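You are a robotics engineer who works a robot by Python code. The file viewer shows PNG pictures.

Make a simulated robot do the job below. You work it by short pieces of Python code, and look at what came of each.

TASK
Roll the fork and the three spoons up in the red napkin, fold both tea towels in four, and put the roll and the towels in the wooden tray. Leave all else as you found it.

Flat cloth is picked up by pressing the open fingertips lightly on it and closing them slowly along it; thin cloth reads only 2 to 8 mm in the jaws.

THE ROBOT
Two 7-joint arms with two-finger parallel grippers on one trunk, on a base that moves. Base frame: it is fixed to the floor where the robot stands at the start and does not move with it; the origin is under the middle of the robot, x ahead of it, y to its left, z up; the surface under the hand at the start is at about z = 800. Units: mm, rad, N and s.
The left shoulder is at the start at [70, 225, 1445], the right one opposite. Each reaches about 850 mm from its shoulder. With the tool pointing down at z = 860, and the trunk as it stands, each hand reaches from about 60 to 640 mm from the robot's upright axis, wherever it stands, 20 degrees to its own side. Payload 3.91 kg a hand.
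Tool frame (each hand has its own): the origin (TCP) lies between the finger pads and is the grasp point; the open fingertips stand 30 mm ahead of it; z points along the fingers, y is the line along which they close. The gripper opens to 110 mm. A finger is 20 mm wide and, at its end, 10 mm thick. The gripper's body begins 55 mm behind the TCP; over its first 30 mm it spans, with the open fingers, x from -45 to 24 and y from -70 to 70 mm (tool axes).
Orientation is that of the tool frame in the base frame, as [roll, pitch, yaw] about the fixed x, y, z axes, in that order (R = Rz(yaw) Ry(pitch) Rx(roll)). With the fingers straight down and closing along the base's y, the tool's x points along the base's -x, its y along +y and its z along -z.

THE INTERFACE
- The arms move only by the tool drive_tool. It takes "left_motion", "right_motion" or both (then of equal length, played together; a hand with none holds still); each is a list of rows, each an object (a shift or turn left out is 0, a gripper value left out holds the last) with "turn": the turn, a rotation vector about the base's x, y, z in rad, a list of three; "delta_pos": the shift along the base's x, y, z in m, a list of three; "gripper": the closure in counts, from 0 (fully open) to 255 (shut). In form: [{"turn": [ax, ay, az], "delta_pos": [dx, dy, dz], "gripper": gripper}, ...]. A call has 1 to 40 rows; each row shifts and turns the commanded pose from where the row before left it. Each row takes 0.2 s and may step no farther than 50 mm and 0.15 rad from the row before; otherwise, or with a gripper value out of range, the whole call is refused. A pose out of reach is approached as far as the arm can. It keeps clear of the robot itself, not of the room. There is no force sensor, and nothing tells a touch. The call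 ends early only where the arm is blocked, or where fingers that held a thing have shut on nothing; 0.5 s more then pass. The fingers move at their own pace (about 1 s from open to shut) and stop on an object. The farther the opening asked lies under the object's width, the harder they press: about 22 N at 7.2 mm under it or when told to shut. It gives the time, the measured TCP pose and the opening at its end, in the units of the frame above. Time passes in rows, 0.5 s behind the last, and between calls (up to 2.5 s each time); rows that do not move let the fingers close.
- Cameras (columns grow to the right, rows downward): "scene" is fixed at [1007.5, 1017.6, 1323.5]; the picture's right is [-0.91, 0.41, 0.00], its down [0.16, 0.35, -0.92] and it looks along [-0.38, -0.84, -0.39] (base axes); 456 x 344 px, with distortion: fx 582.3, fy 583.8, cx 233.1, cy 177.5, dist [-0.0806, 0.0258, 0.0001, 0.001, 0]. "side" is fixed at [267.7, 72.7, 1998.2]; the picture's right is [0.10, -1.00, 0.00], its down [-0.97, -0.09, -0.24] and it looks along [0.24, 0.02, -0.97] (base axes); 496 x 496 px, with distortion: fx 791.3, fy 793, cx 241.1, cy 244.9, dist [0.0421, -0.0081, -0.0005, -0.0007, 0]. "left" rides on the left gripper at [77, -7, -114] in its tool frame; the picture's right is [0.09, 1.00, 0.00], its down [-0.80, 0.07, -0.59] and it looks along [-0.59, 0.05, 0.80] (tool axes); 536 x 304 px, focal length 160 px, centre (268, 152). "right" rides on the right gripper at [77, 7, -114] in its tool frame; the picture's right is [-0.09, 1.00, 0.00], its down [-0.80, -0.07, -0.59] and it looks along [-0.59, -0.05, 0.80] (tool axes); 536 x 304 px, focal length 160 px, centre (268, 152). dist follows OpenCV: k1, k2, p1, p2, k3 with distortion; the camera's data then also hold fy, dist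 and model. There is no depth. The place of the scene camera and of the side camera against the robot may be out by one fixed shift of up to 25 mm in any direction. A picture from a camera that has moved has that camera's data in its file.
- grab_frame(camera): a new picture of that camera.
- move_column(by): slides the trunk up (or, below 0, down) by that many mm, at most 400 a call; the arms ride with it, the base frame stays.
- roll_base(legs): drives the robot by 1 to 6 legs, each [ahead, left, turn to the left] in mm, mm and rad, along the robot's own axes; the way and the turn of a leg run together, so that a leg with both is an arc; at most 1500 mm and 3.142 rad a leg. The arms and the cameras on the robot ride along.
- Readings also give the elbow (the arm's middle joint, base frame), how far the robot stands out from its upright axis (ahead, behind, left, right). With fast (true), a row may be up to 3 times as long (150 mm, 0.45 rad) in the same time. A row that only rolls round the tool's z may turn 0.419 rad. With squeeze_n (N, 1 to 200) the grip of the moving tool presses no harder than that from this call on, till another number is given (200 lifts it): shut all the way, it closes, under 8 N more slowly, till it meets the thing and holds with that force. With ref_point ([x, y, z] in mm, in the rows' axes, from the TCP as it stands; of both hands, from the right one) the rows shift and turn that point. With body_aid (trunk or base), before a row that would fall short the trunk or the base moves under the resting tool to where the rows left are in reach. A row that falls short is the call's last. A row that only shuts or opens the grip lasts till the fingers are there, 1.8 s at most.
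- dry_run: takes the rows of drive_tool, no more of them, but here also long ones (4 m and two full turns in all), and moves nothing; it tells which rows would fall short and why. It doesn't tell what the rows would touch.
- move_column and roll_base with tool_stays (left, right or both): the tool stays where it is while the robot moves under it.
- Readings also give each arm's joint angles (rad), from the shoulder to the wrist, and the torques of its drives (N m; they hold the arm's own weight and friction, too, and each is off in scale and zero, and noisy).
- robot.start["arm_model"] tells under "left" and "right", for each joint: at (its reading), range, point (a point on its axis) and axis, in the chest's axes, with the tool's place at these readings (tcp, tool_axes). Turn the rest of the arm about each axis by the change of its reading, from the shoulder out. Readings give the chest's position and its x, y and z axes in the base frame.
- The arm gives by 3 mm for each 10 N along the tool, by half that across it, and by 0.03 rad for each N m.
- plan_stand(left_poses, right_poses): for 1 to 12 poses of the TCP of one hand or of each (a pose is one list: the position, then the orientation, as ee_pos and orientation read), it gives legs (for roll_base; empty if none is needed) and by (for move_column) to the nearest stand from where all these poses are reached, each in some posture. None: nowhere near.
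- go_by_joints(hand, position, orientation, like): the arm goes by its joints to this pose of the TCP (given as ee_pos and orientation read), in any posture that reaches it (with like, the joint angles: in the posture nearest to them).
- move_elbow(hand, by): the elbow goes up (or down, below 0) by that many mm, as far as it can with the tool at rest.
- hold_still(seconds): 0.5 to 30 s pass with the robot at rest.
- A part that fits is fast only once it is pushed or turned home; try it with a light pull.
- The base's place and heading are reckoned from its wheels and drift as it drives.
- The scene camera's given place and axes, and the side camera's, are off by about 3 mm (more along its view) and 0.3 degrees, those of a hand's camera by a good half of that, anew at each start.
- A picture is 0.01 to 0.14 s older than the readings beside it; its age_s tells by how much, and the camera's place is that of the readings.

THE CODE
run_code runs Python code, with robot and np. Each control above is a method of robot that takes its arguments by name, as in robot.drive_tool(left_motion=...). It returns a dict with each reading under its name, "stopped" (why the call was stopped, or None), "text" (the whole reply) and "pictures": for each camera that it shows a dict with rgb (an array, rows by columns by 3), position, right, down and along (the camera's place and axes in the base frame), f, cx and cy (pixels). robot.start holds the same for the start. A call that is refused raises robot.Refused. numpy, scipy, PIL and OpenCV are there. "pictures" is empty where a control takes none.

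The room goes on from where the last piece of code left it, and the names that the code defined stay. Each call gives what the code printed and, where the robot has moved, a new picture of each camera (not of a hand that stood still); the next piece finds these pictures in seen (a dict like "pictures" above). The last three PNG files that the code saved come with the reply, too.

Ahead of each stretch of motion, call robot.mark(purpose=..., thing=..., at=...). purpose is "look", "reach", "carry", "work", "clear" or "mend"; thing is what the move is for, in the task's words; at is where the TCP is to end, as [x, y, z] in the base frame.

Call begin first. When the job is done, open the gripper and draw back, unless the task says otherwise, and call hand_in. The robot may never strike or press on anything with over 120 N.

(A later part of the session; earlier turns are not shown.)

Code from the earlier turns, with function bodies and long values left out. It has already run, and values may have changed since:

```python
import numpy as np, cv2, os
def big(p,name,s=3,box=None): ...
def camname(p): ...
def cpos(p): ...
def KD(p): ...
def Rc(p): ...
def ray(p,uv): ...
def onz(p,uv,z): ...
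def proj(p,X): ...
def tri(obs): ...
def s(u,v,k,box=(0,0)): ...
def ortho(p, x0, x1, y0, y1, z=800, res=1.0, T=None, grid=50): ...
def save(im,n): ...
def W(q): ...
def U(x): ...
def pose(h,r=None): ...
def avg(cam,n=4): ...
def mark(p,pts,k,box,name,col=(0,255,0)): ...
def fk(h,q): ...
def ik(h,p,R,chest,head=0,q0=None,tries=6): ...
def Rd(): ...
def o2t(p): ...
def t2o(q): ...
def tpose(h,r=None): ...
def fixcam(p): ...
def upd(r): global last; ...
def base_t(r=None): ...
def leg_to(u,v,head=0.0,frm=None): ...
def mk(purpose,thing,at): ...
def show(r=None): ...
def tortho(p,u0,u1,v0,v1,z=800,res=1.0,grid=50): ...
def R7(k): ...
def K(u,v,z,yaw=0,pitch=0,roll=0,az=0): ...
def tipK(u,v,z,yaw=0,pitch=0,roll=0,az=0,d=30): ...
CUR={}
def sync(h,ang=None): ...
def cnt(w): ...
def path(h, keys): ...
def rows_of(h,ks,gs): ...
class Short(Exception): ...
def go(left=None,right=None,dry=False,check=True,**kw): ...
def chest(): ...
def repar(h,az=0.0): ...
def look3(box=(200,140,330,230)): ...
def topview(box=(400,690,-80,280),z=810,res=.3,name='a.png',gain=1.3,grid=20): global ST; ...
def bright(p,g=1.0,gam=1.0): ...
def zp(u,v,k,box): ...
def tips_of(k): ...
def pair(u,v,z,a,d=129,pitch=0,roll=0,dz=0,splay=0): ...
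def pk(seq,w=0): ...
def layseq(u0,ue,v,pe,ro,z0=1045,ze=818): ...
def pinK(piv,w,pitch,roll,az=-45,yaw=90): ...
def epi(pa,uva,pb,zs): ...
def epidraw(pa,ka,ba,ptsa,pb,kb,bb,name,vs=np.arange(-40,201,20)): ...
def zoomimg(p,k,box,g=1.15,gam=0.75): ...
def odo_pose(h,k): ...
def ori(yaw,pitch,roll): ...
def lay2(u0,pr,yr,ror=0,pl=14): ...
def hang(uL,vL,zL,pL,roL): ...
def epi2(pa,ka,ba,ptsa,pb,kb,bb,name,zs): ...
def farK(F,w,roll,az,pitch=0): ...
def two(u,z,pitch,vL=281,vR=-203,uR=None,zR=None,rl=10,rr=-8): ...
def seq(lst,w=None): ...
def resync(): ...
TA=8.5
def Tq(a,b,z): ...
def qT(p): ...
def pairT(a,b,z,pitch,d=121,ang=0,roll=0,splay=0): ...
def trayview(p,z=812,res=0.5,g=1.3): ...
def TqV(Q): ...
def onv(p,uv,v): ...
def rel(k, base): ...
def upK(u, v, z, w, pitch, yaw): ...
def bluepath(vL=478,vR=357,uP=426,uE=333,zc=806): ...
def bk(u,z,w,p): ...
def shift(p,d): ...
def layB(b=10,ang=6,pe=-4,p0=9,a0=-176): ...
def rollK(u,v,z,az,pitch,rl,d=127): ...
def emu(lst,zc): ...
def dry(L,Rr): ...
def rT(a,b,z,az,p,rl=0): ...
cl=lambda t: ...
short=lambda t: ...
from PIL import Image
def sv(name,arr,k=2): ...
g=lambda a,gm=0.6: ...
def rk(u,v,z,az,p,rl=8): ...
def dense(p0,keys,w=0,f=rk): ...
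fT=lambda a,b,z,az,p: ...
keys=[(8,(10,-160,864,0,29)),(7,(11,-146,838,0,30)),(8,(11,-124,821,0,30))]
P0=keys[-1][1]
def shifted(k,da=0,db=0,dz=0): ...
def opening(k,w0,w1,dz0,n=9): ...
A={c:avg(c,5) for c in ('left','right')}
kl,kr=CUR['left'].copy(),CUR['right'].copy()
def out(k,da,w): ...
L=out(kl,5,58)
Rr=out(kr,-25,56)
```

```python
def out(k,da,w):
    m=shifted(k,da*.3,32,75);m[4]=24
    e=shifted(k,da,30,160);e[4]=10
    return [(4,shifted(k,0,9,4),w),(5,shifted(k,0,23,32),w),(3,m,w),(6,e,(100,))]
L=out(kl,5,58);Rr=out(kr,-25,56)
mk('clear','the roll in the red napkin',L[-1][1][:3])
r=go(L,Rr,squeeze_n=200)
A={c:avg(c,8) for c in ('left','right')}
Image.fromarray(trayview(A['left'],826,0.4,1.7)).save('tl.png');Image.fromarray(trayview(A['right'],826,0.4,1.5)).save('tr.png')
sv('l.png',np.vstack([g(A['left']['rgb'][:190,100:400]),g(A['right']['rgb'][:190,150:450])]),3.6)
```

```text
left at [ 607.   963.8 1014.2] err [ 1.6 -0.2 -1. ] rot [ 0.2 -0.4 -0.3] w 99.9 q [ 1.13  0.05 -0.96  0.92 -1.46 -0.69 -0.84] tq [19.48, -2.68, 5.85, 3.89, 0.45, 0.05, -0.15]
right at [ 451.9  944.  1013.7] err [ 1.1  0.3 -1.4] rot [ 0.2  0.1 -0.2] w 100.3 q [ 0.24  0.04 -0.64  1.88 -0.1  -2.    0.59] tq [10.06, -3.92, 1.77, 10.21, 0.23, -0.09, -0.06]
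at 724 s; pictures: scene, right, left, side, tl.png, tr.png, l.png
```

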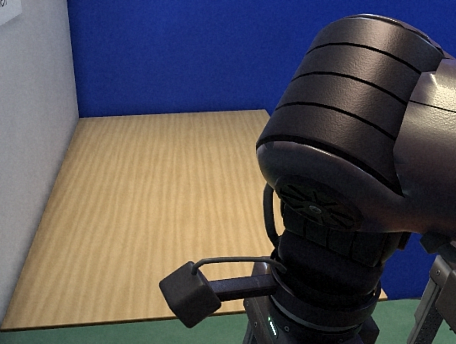

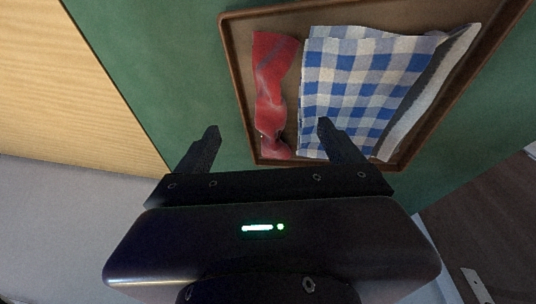

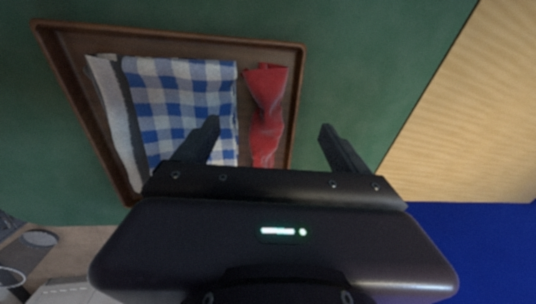

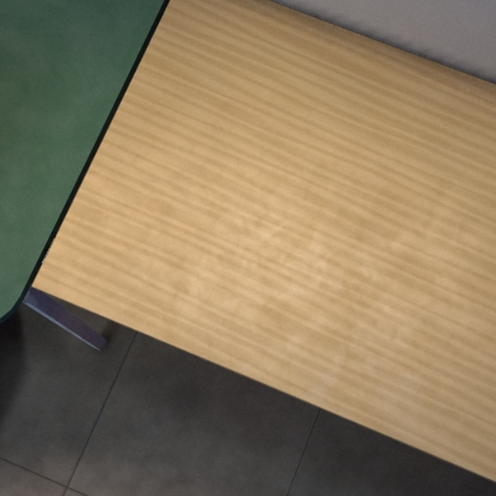

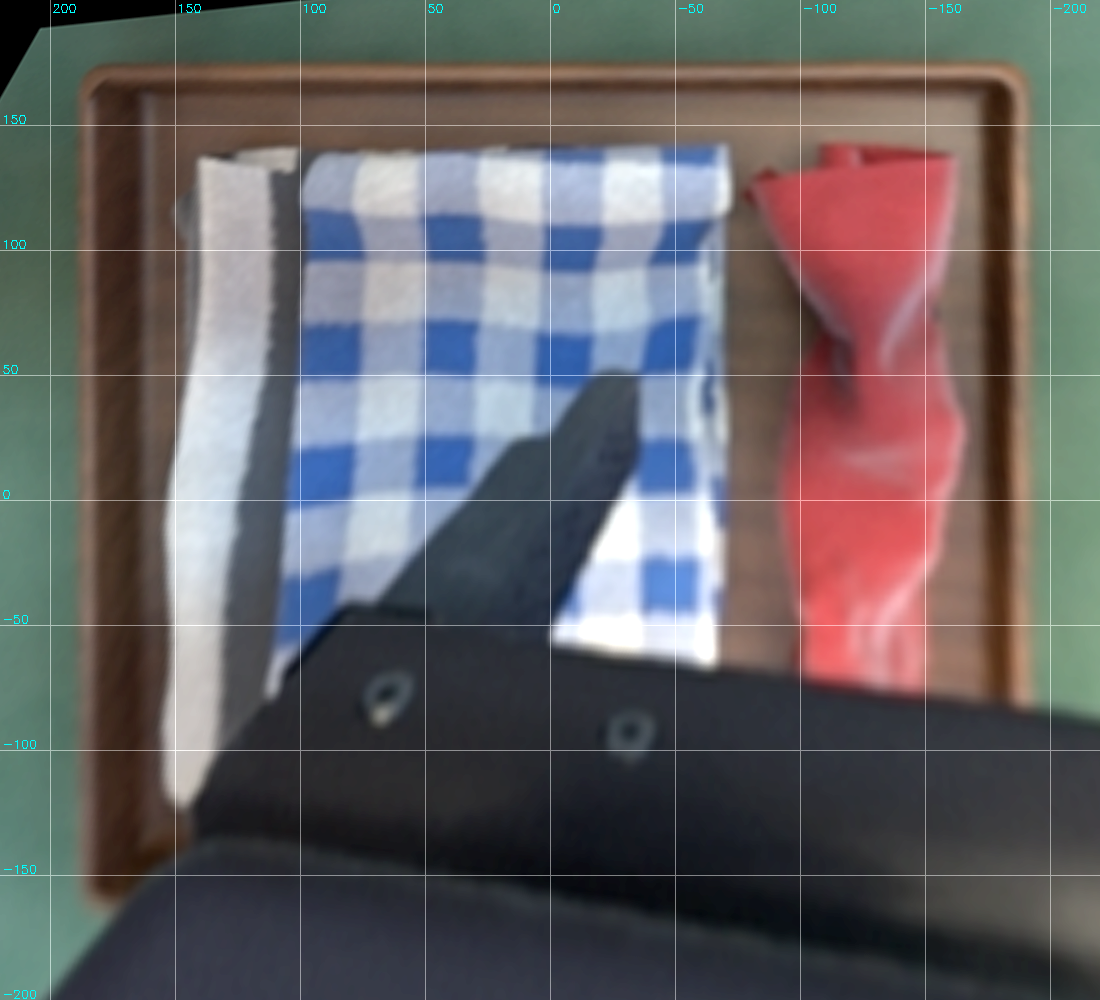

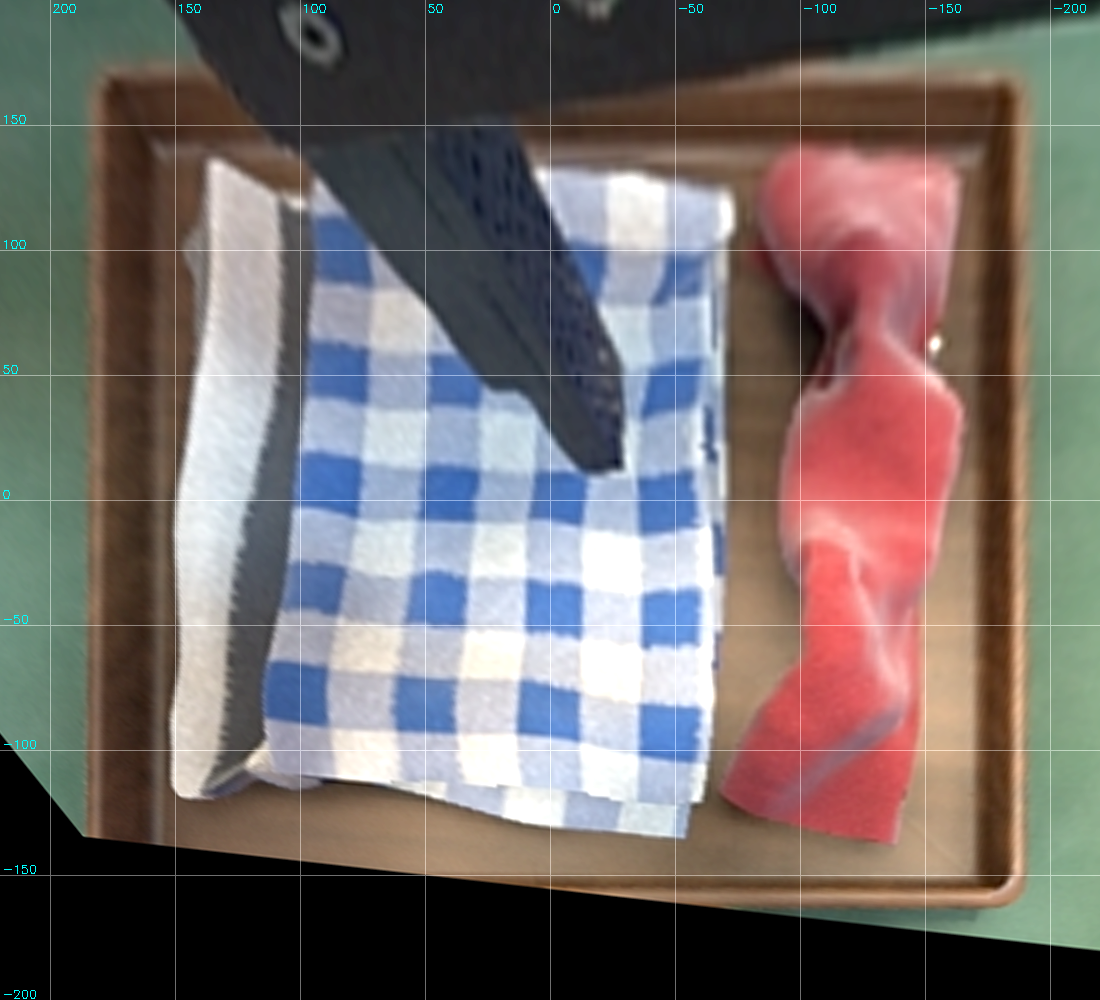

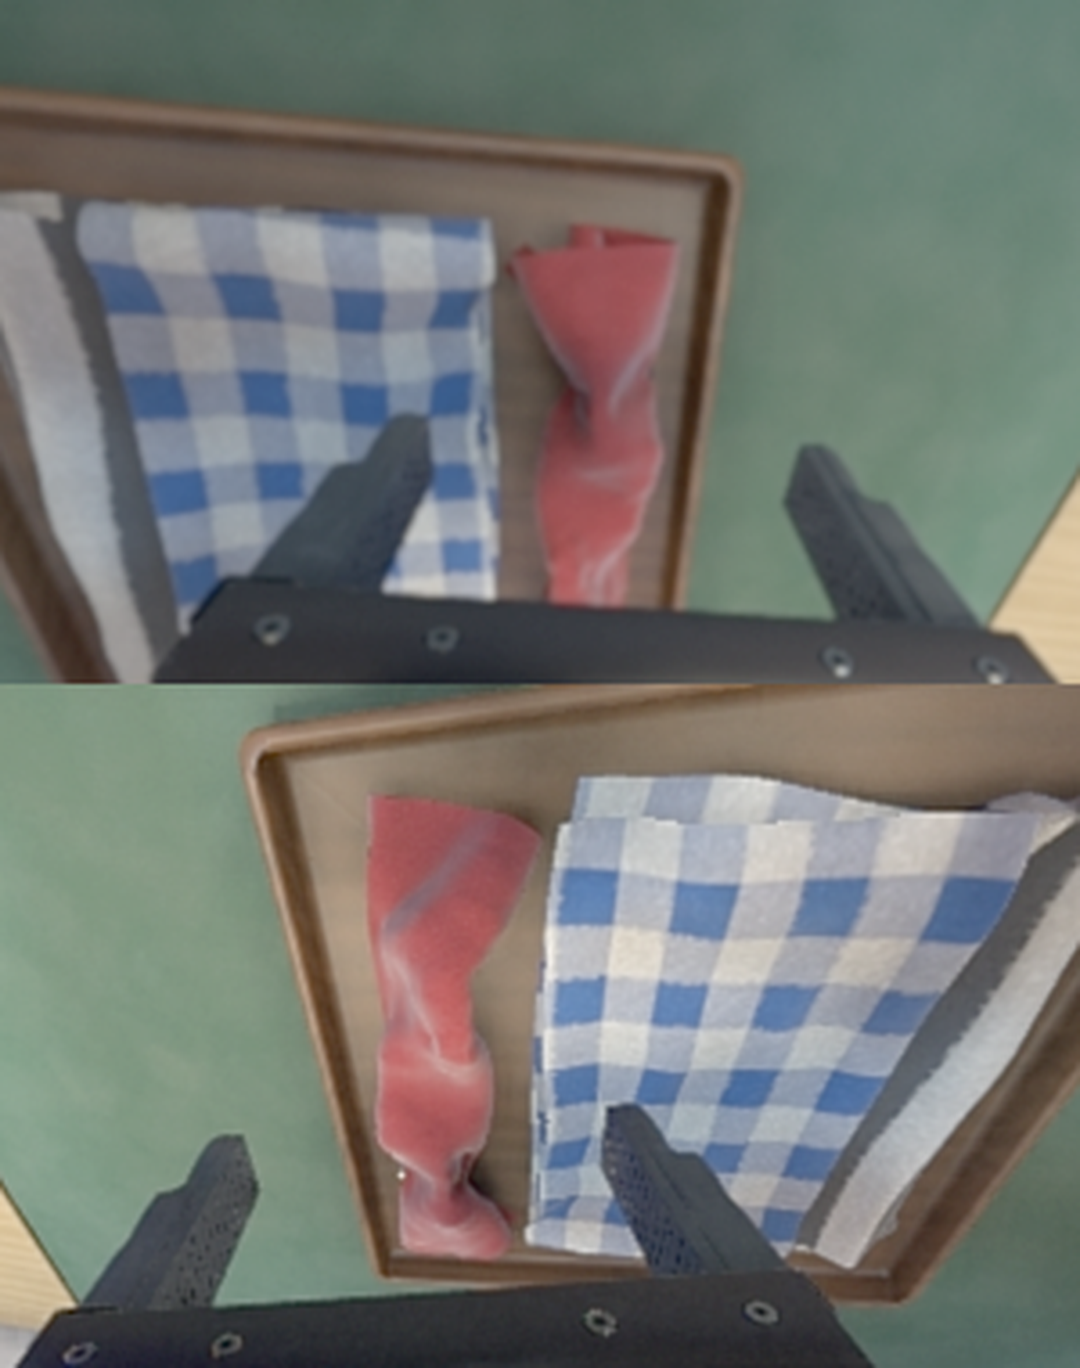

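```python
A={c:avg(c,14) for c in ('left','right')}
sv('r.png',g(A['right']['rgb'][90:170,240:305],.55),14)
sv('l.png',g(A['left']['rgb'][55:170,232:300],.55),10)
show()
```

```text
left [ 607.   963.8 1014.2] z [ 0.17 -0.15 -0.97] y [ 0.12 -0.98  0.17] w 99.9 q [ 1.13  0.05 -0.96  0.92 -1.46 -0.69 -0.84] tq [19.48, -2.68, 5.85, 3.89, 0.45, 0.05, -0.15]
right [ 451.9  944.  1013.7] z [ 0.16 -0.15 -0.98] y [-0.12  0.98 -0.17] w 100.3 q [ 0.24  0.04 -0.64  1.88 -0.1  -2.    0.59] tq [10.06, -3.92, 1.77, 10.21, 0.23, -0.09, -0.06]
t 724.1 base [  9.39 977.21   0.  ] chest z 1346.4
at 724 s; pictures: r.png, l.png
```

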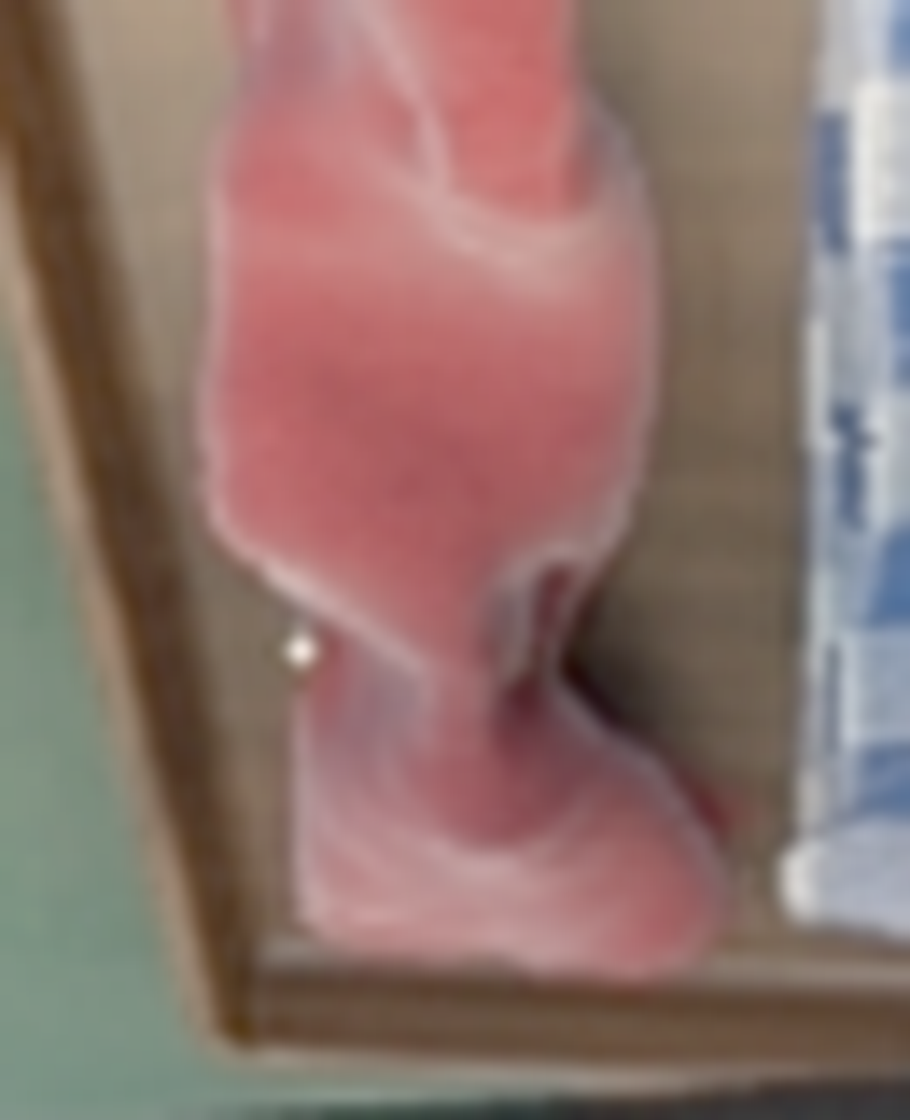

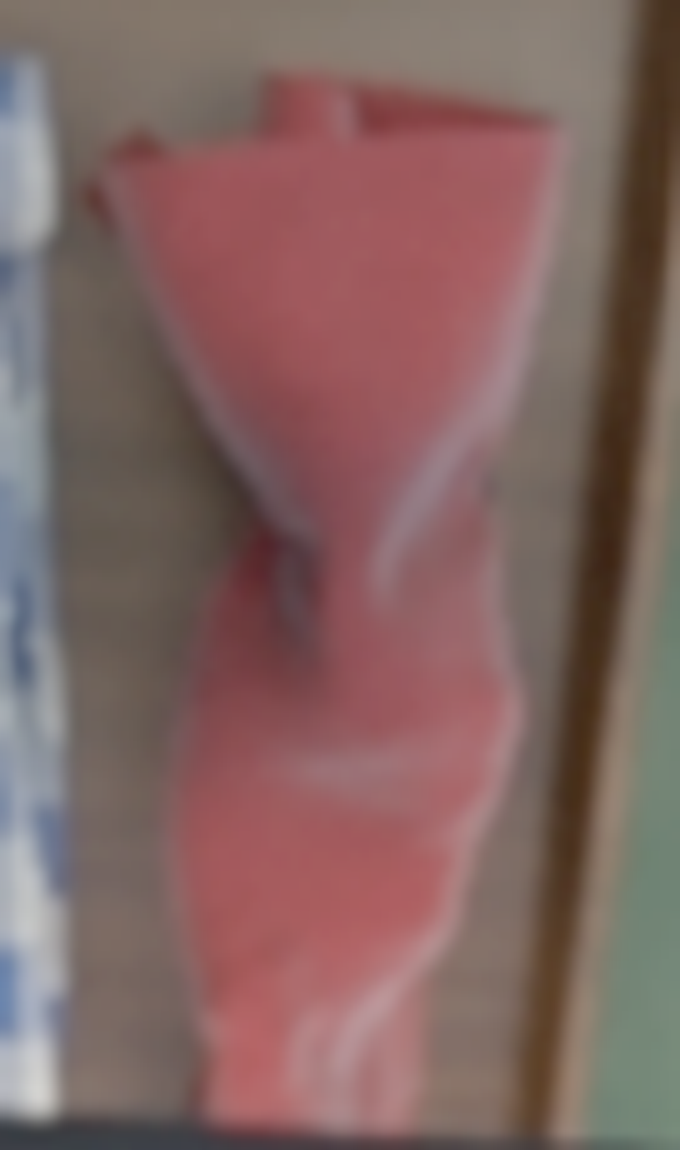

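Request:
hand_in()

```text
Handed in.
```

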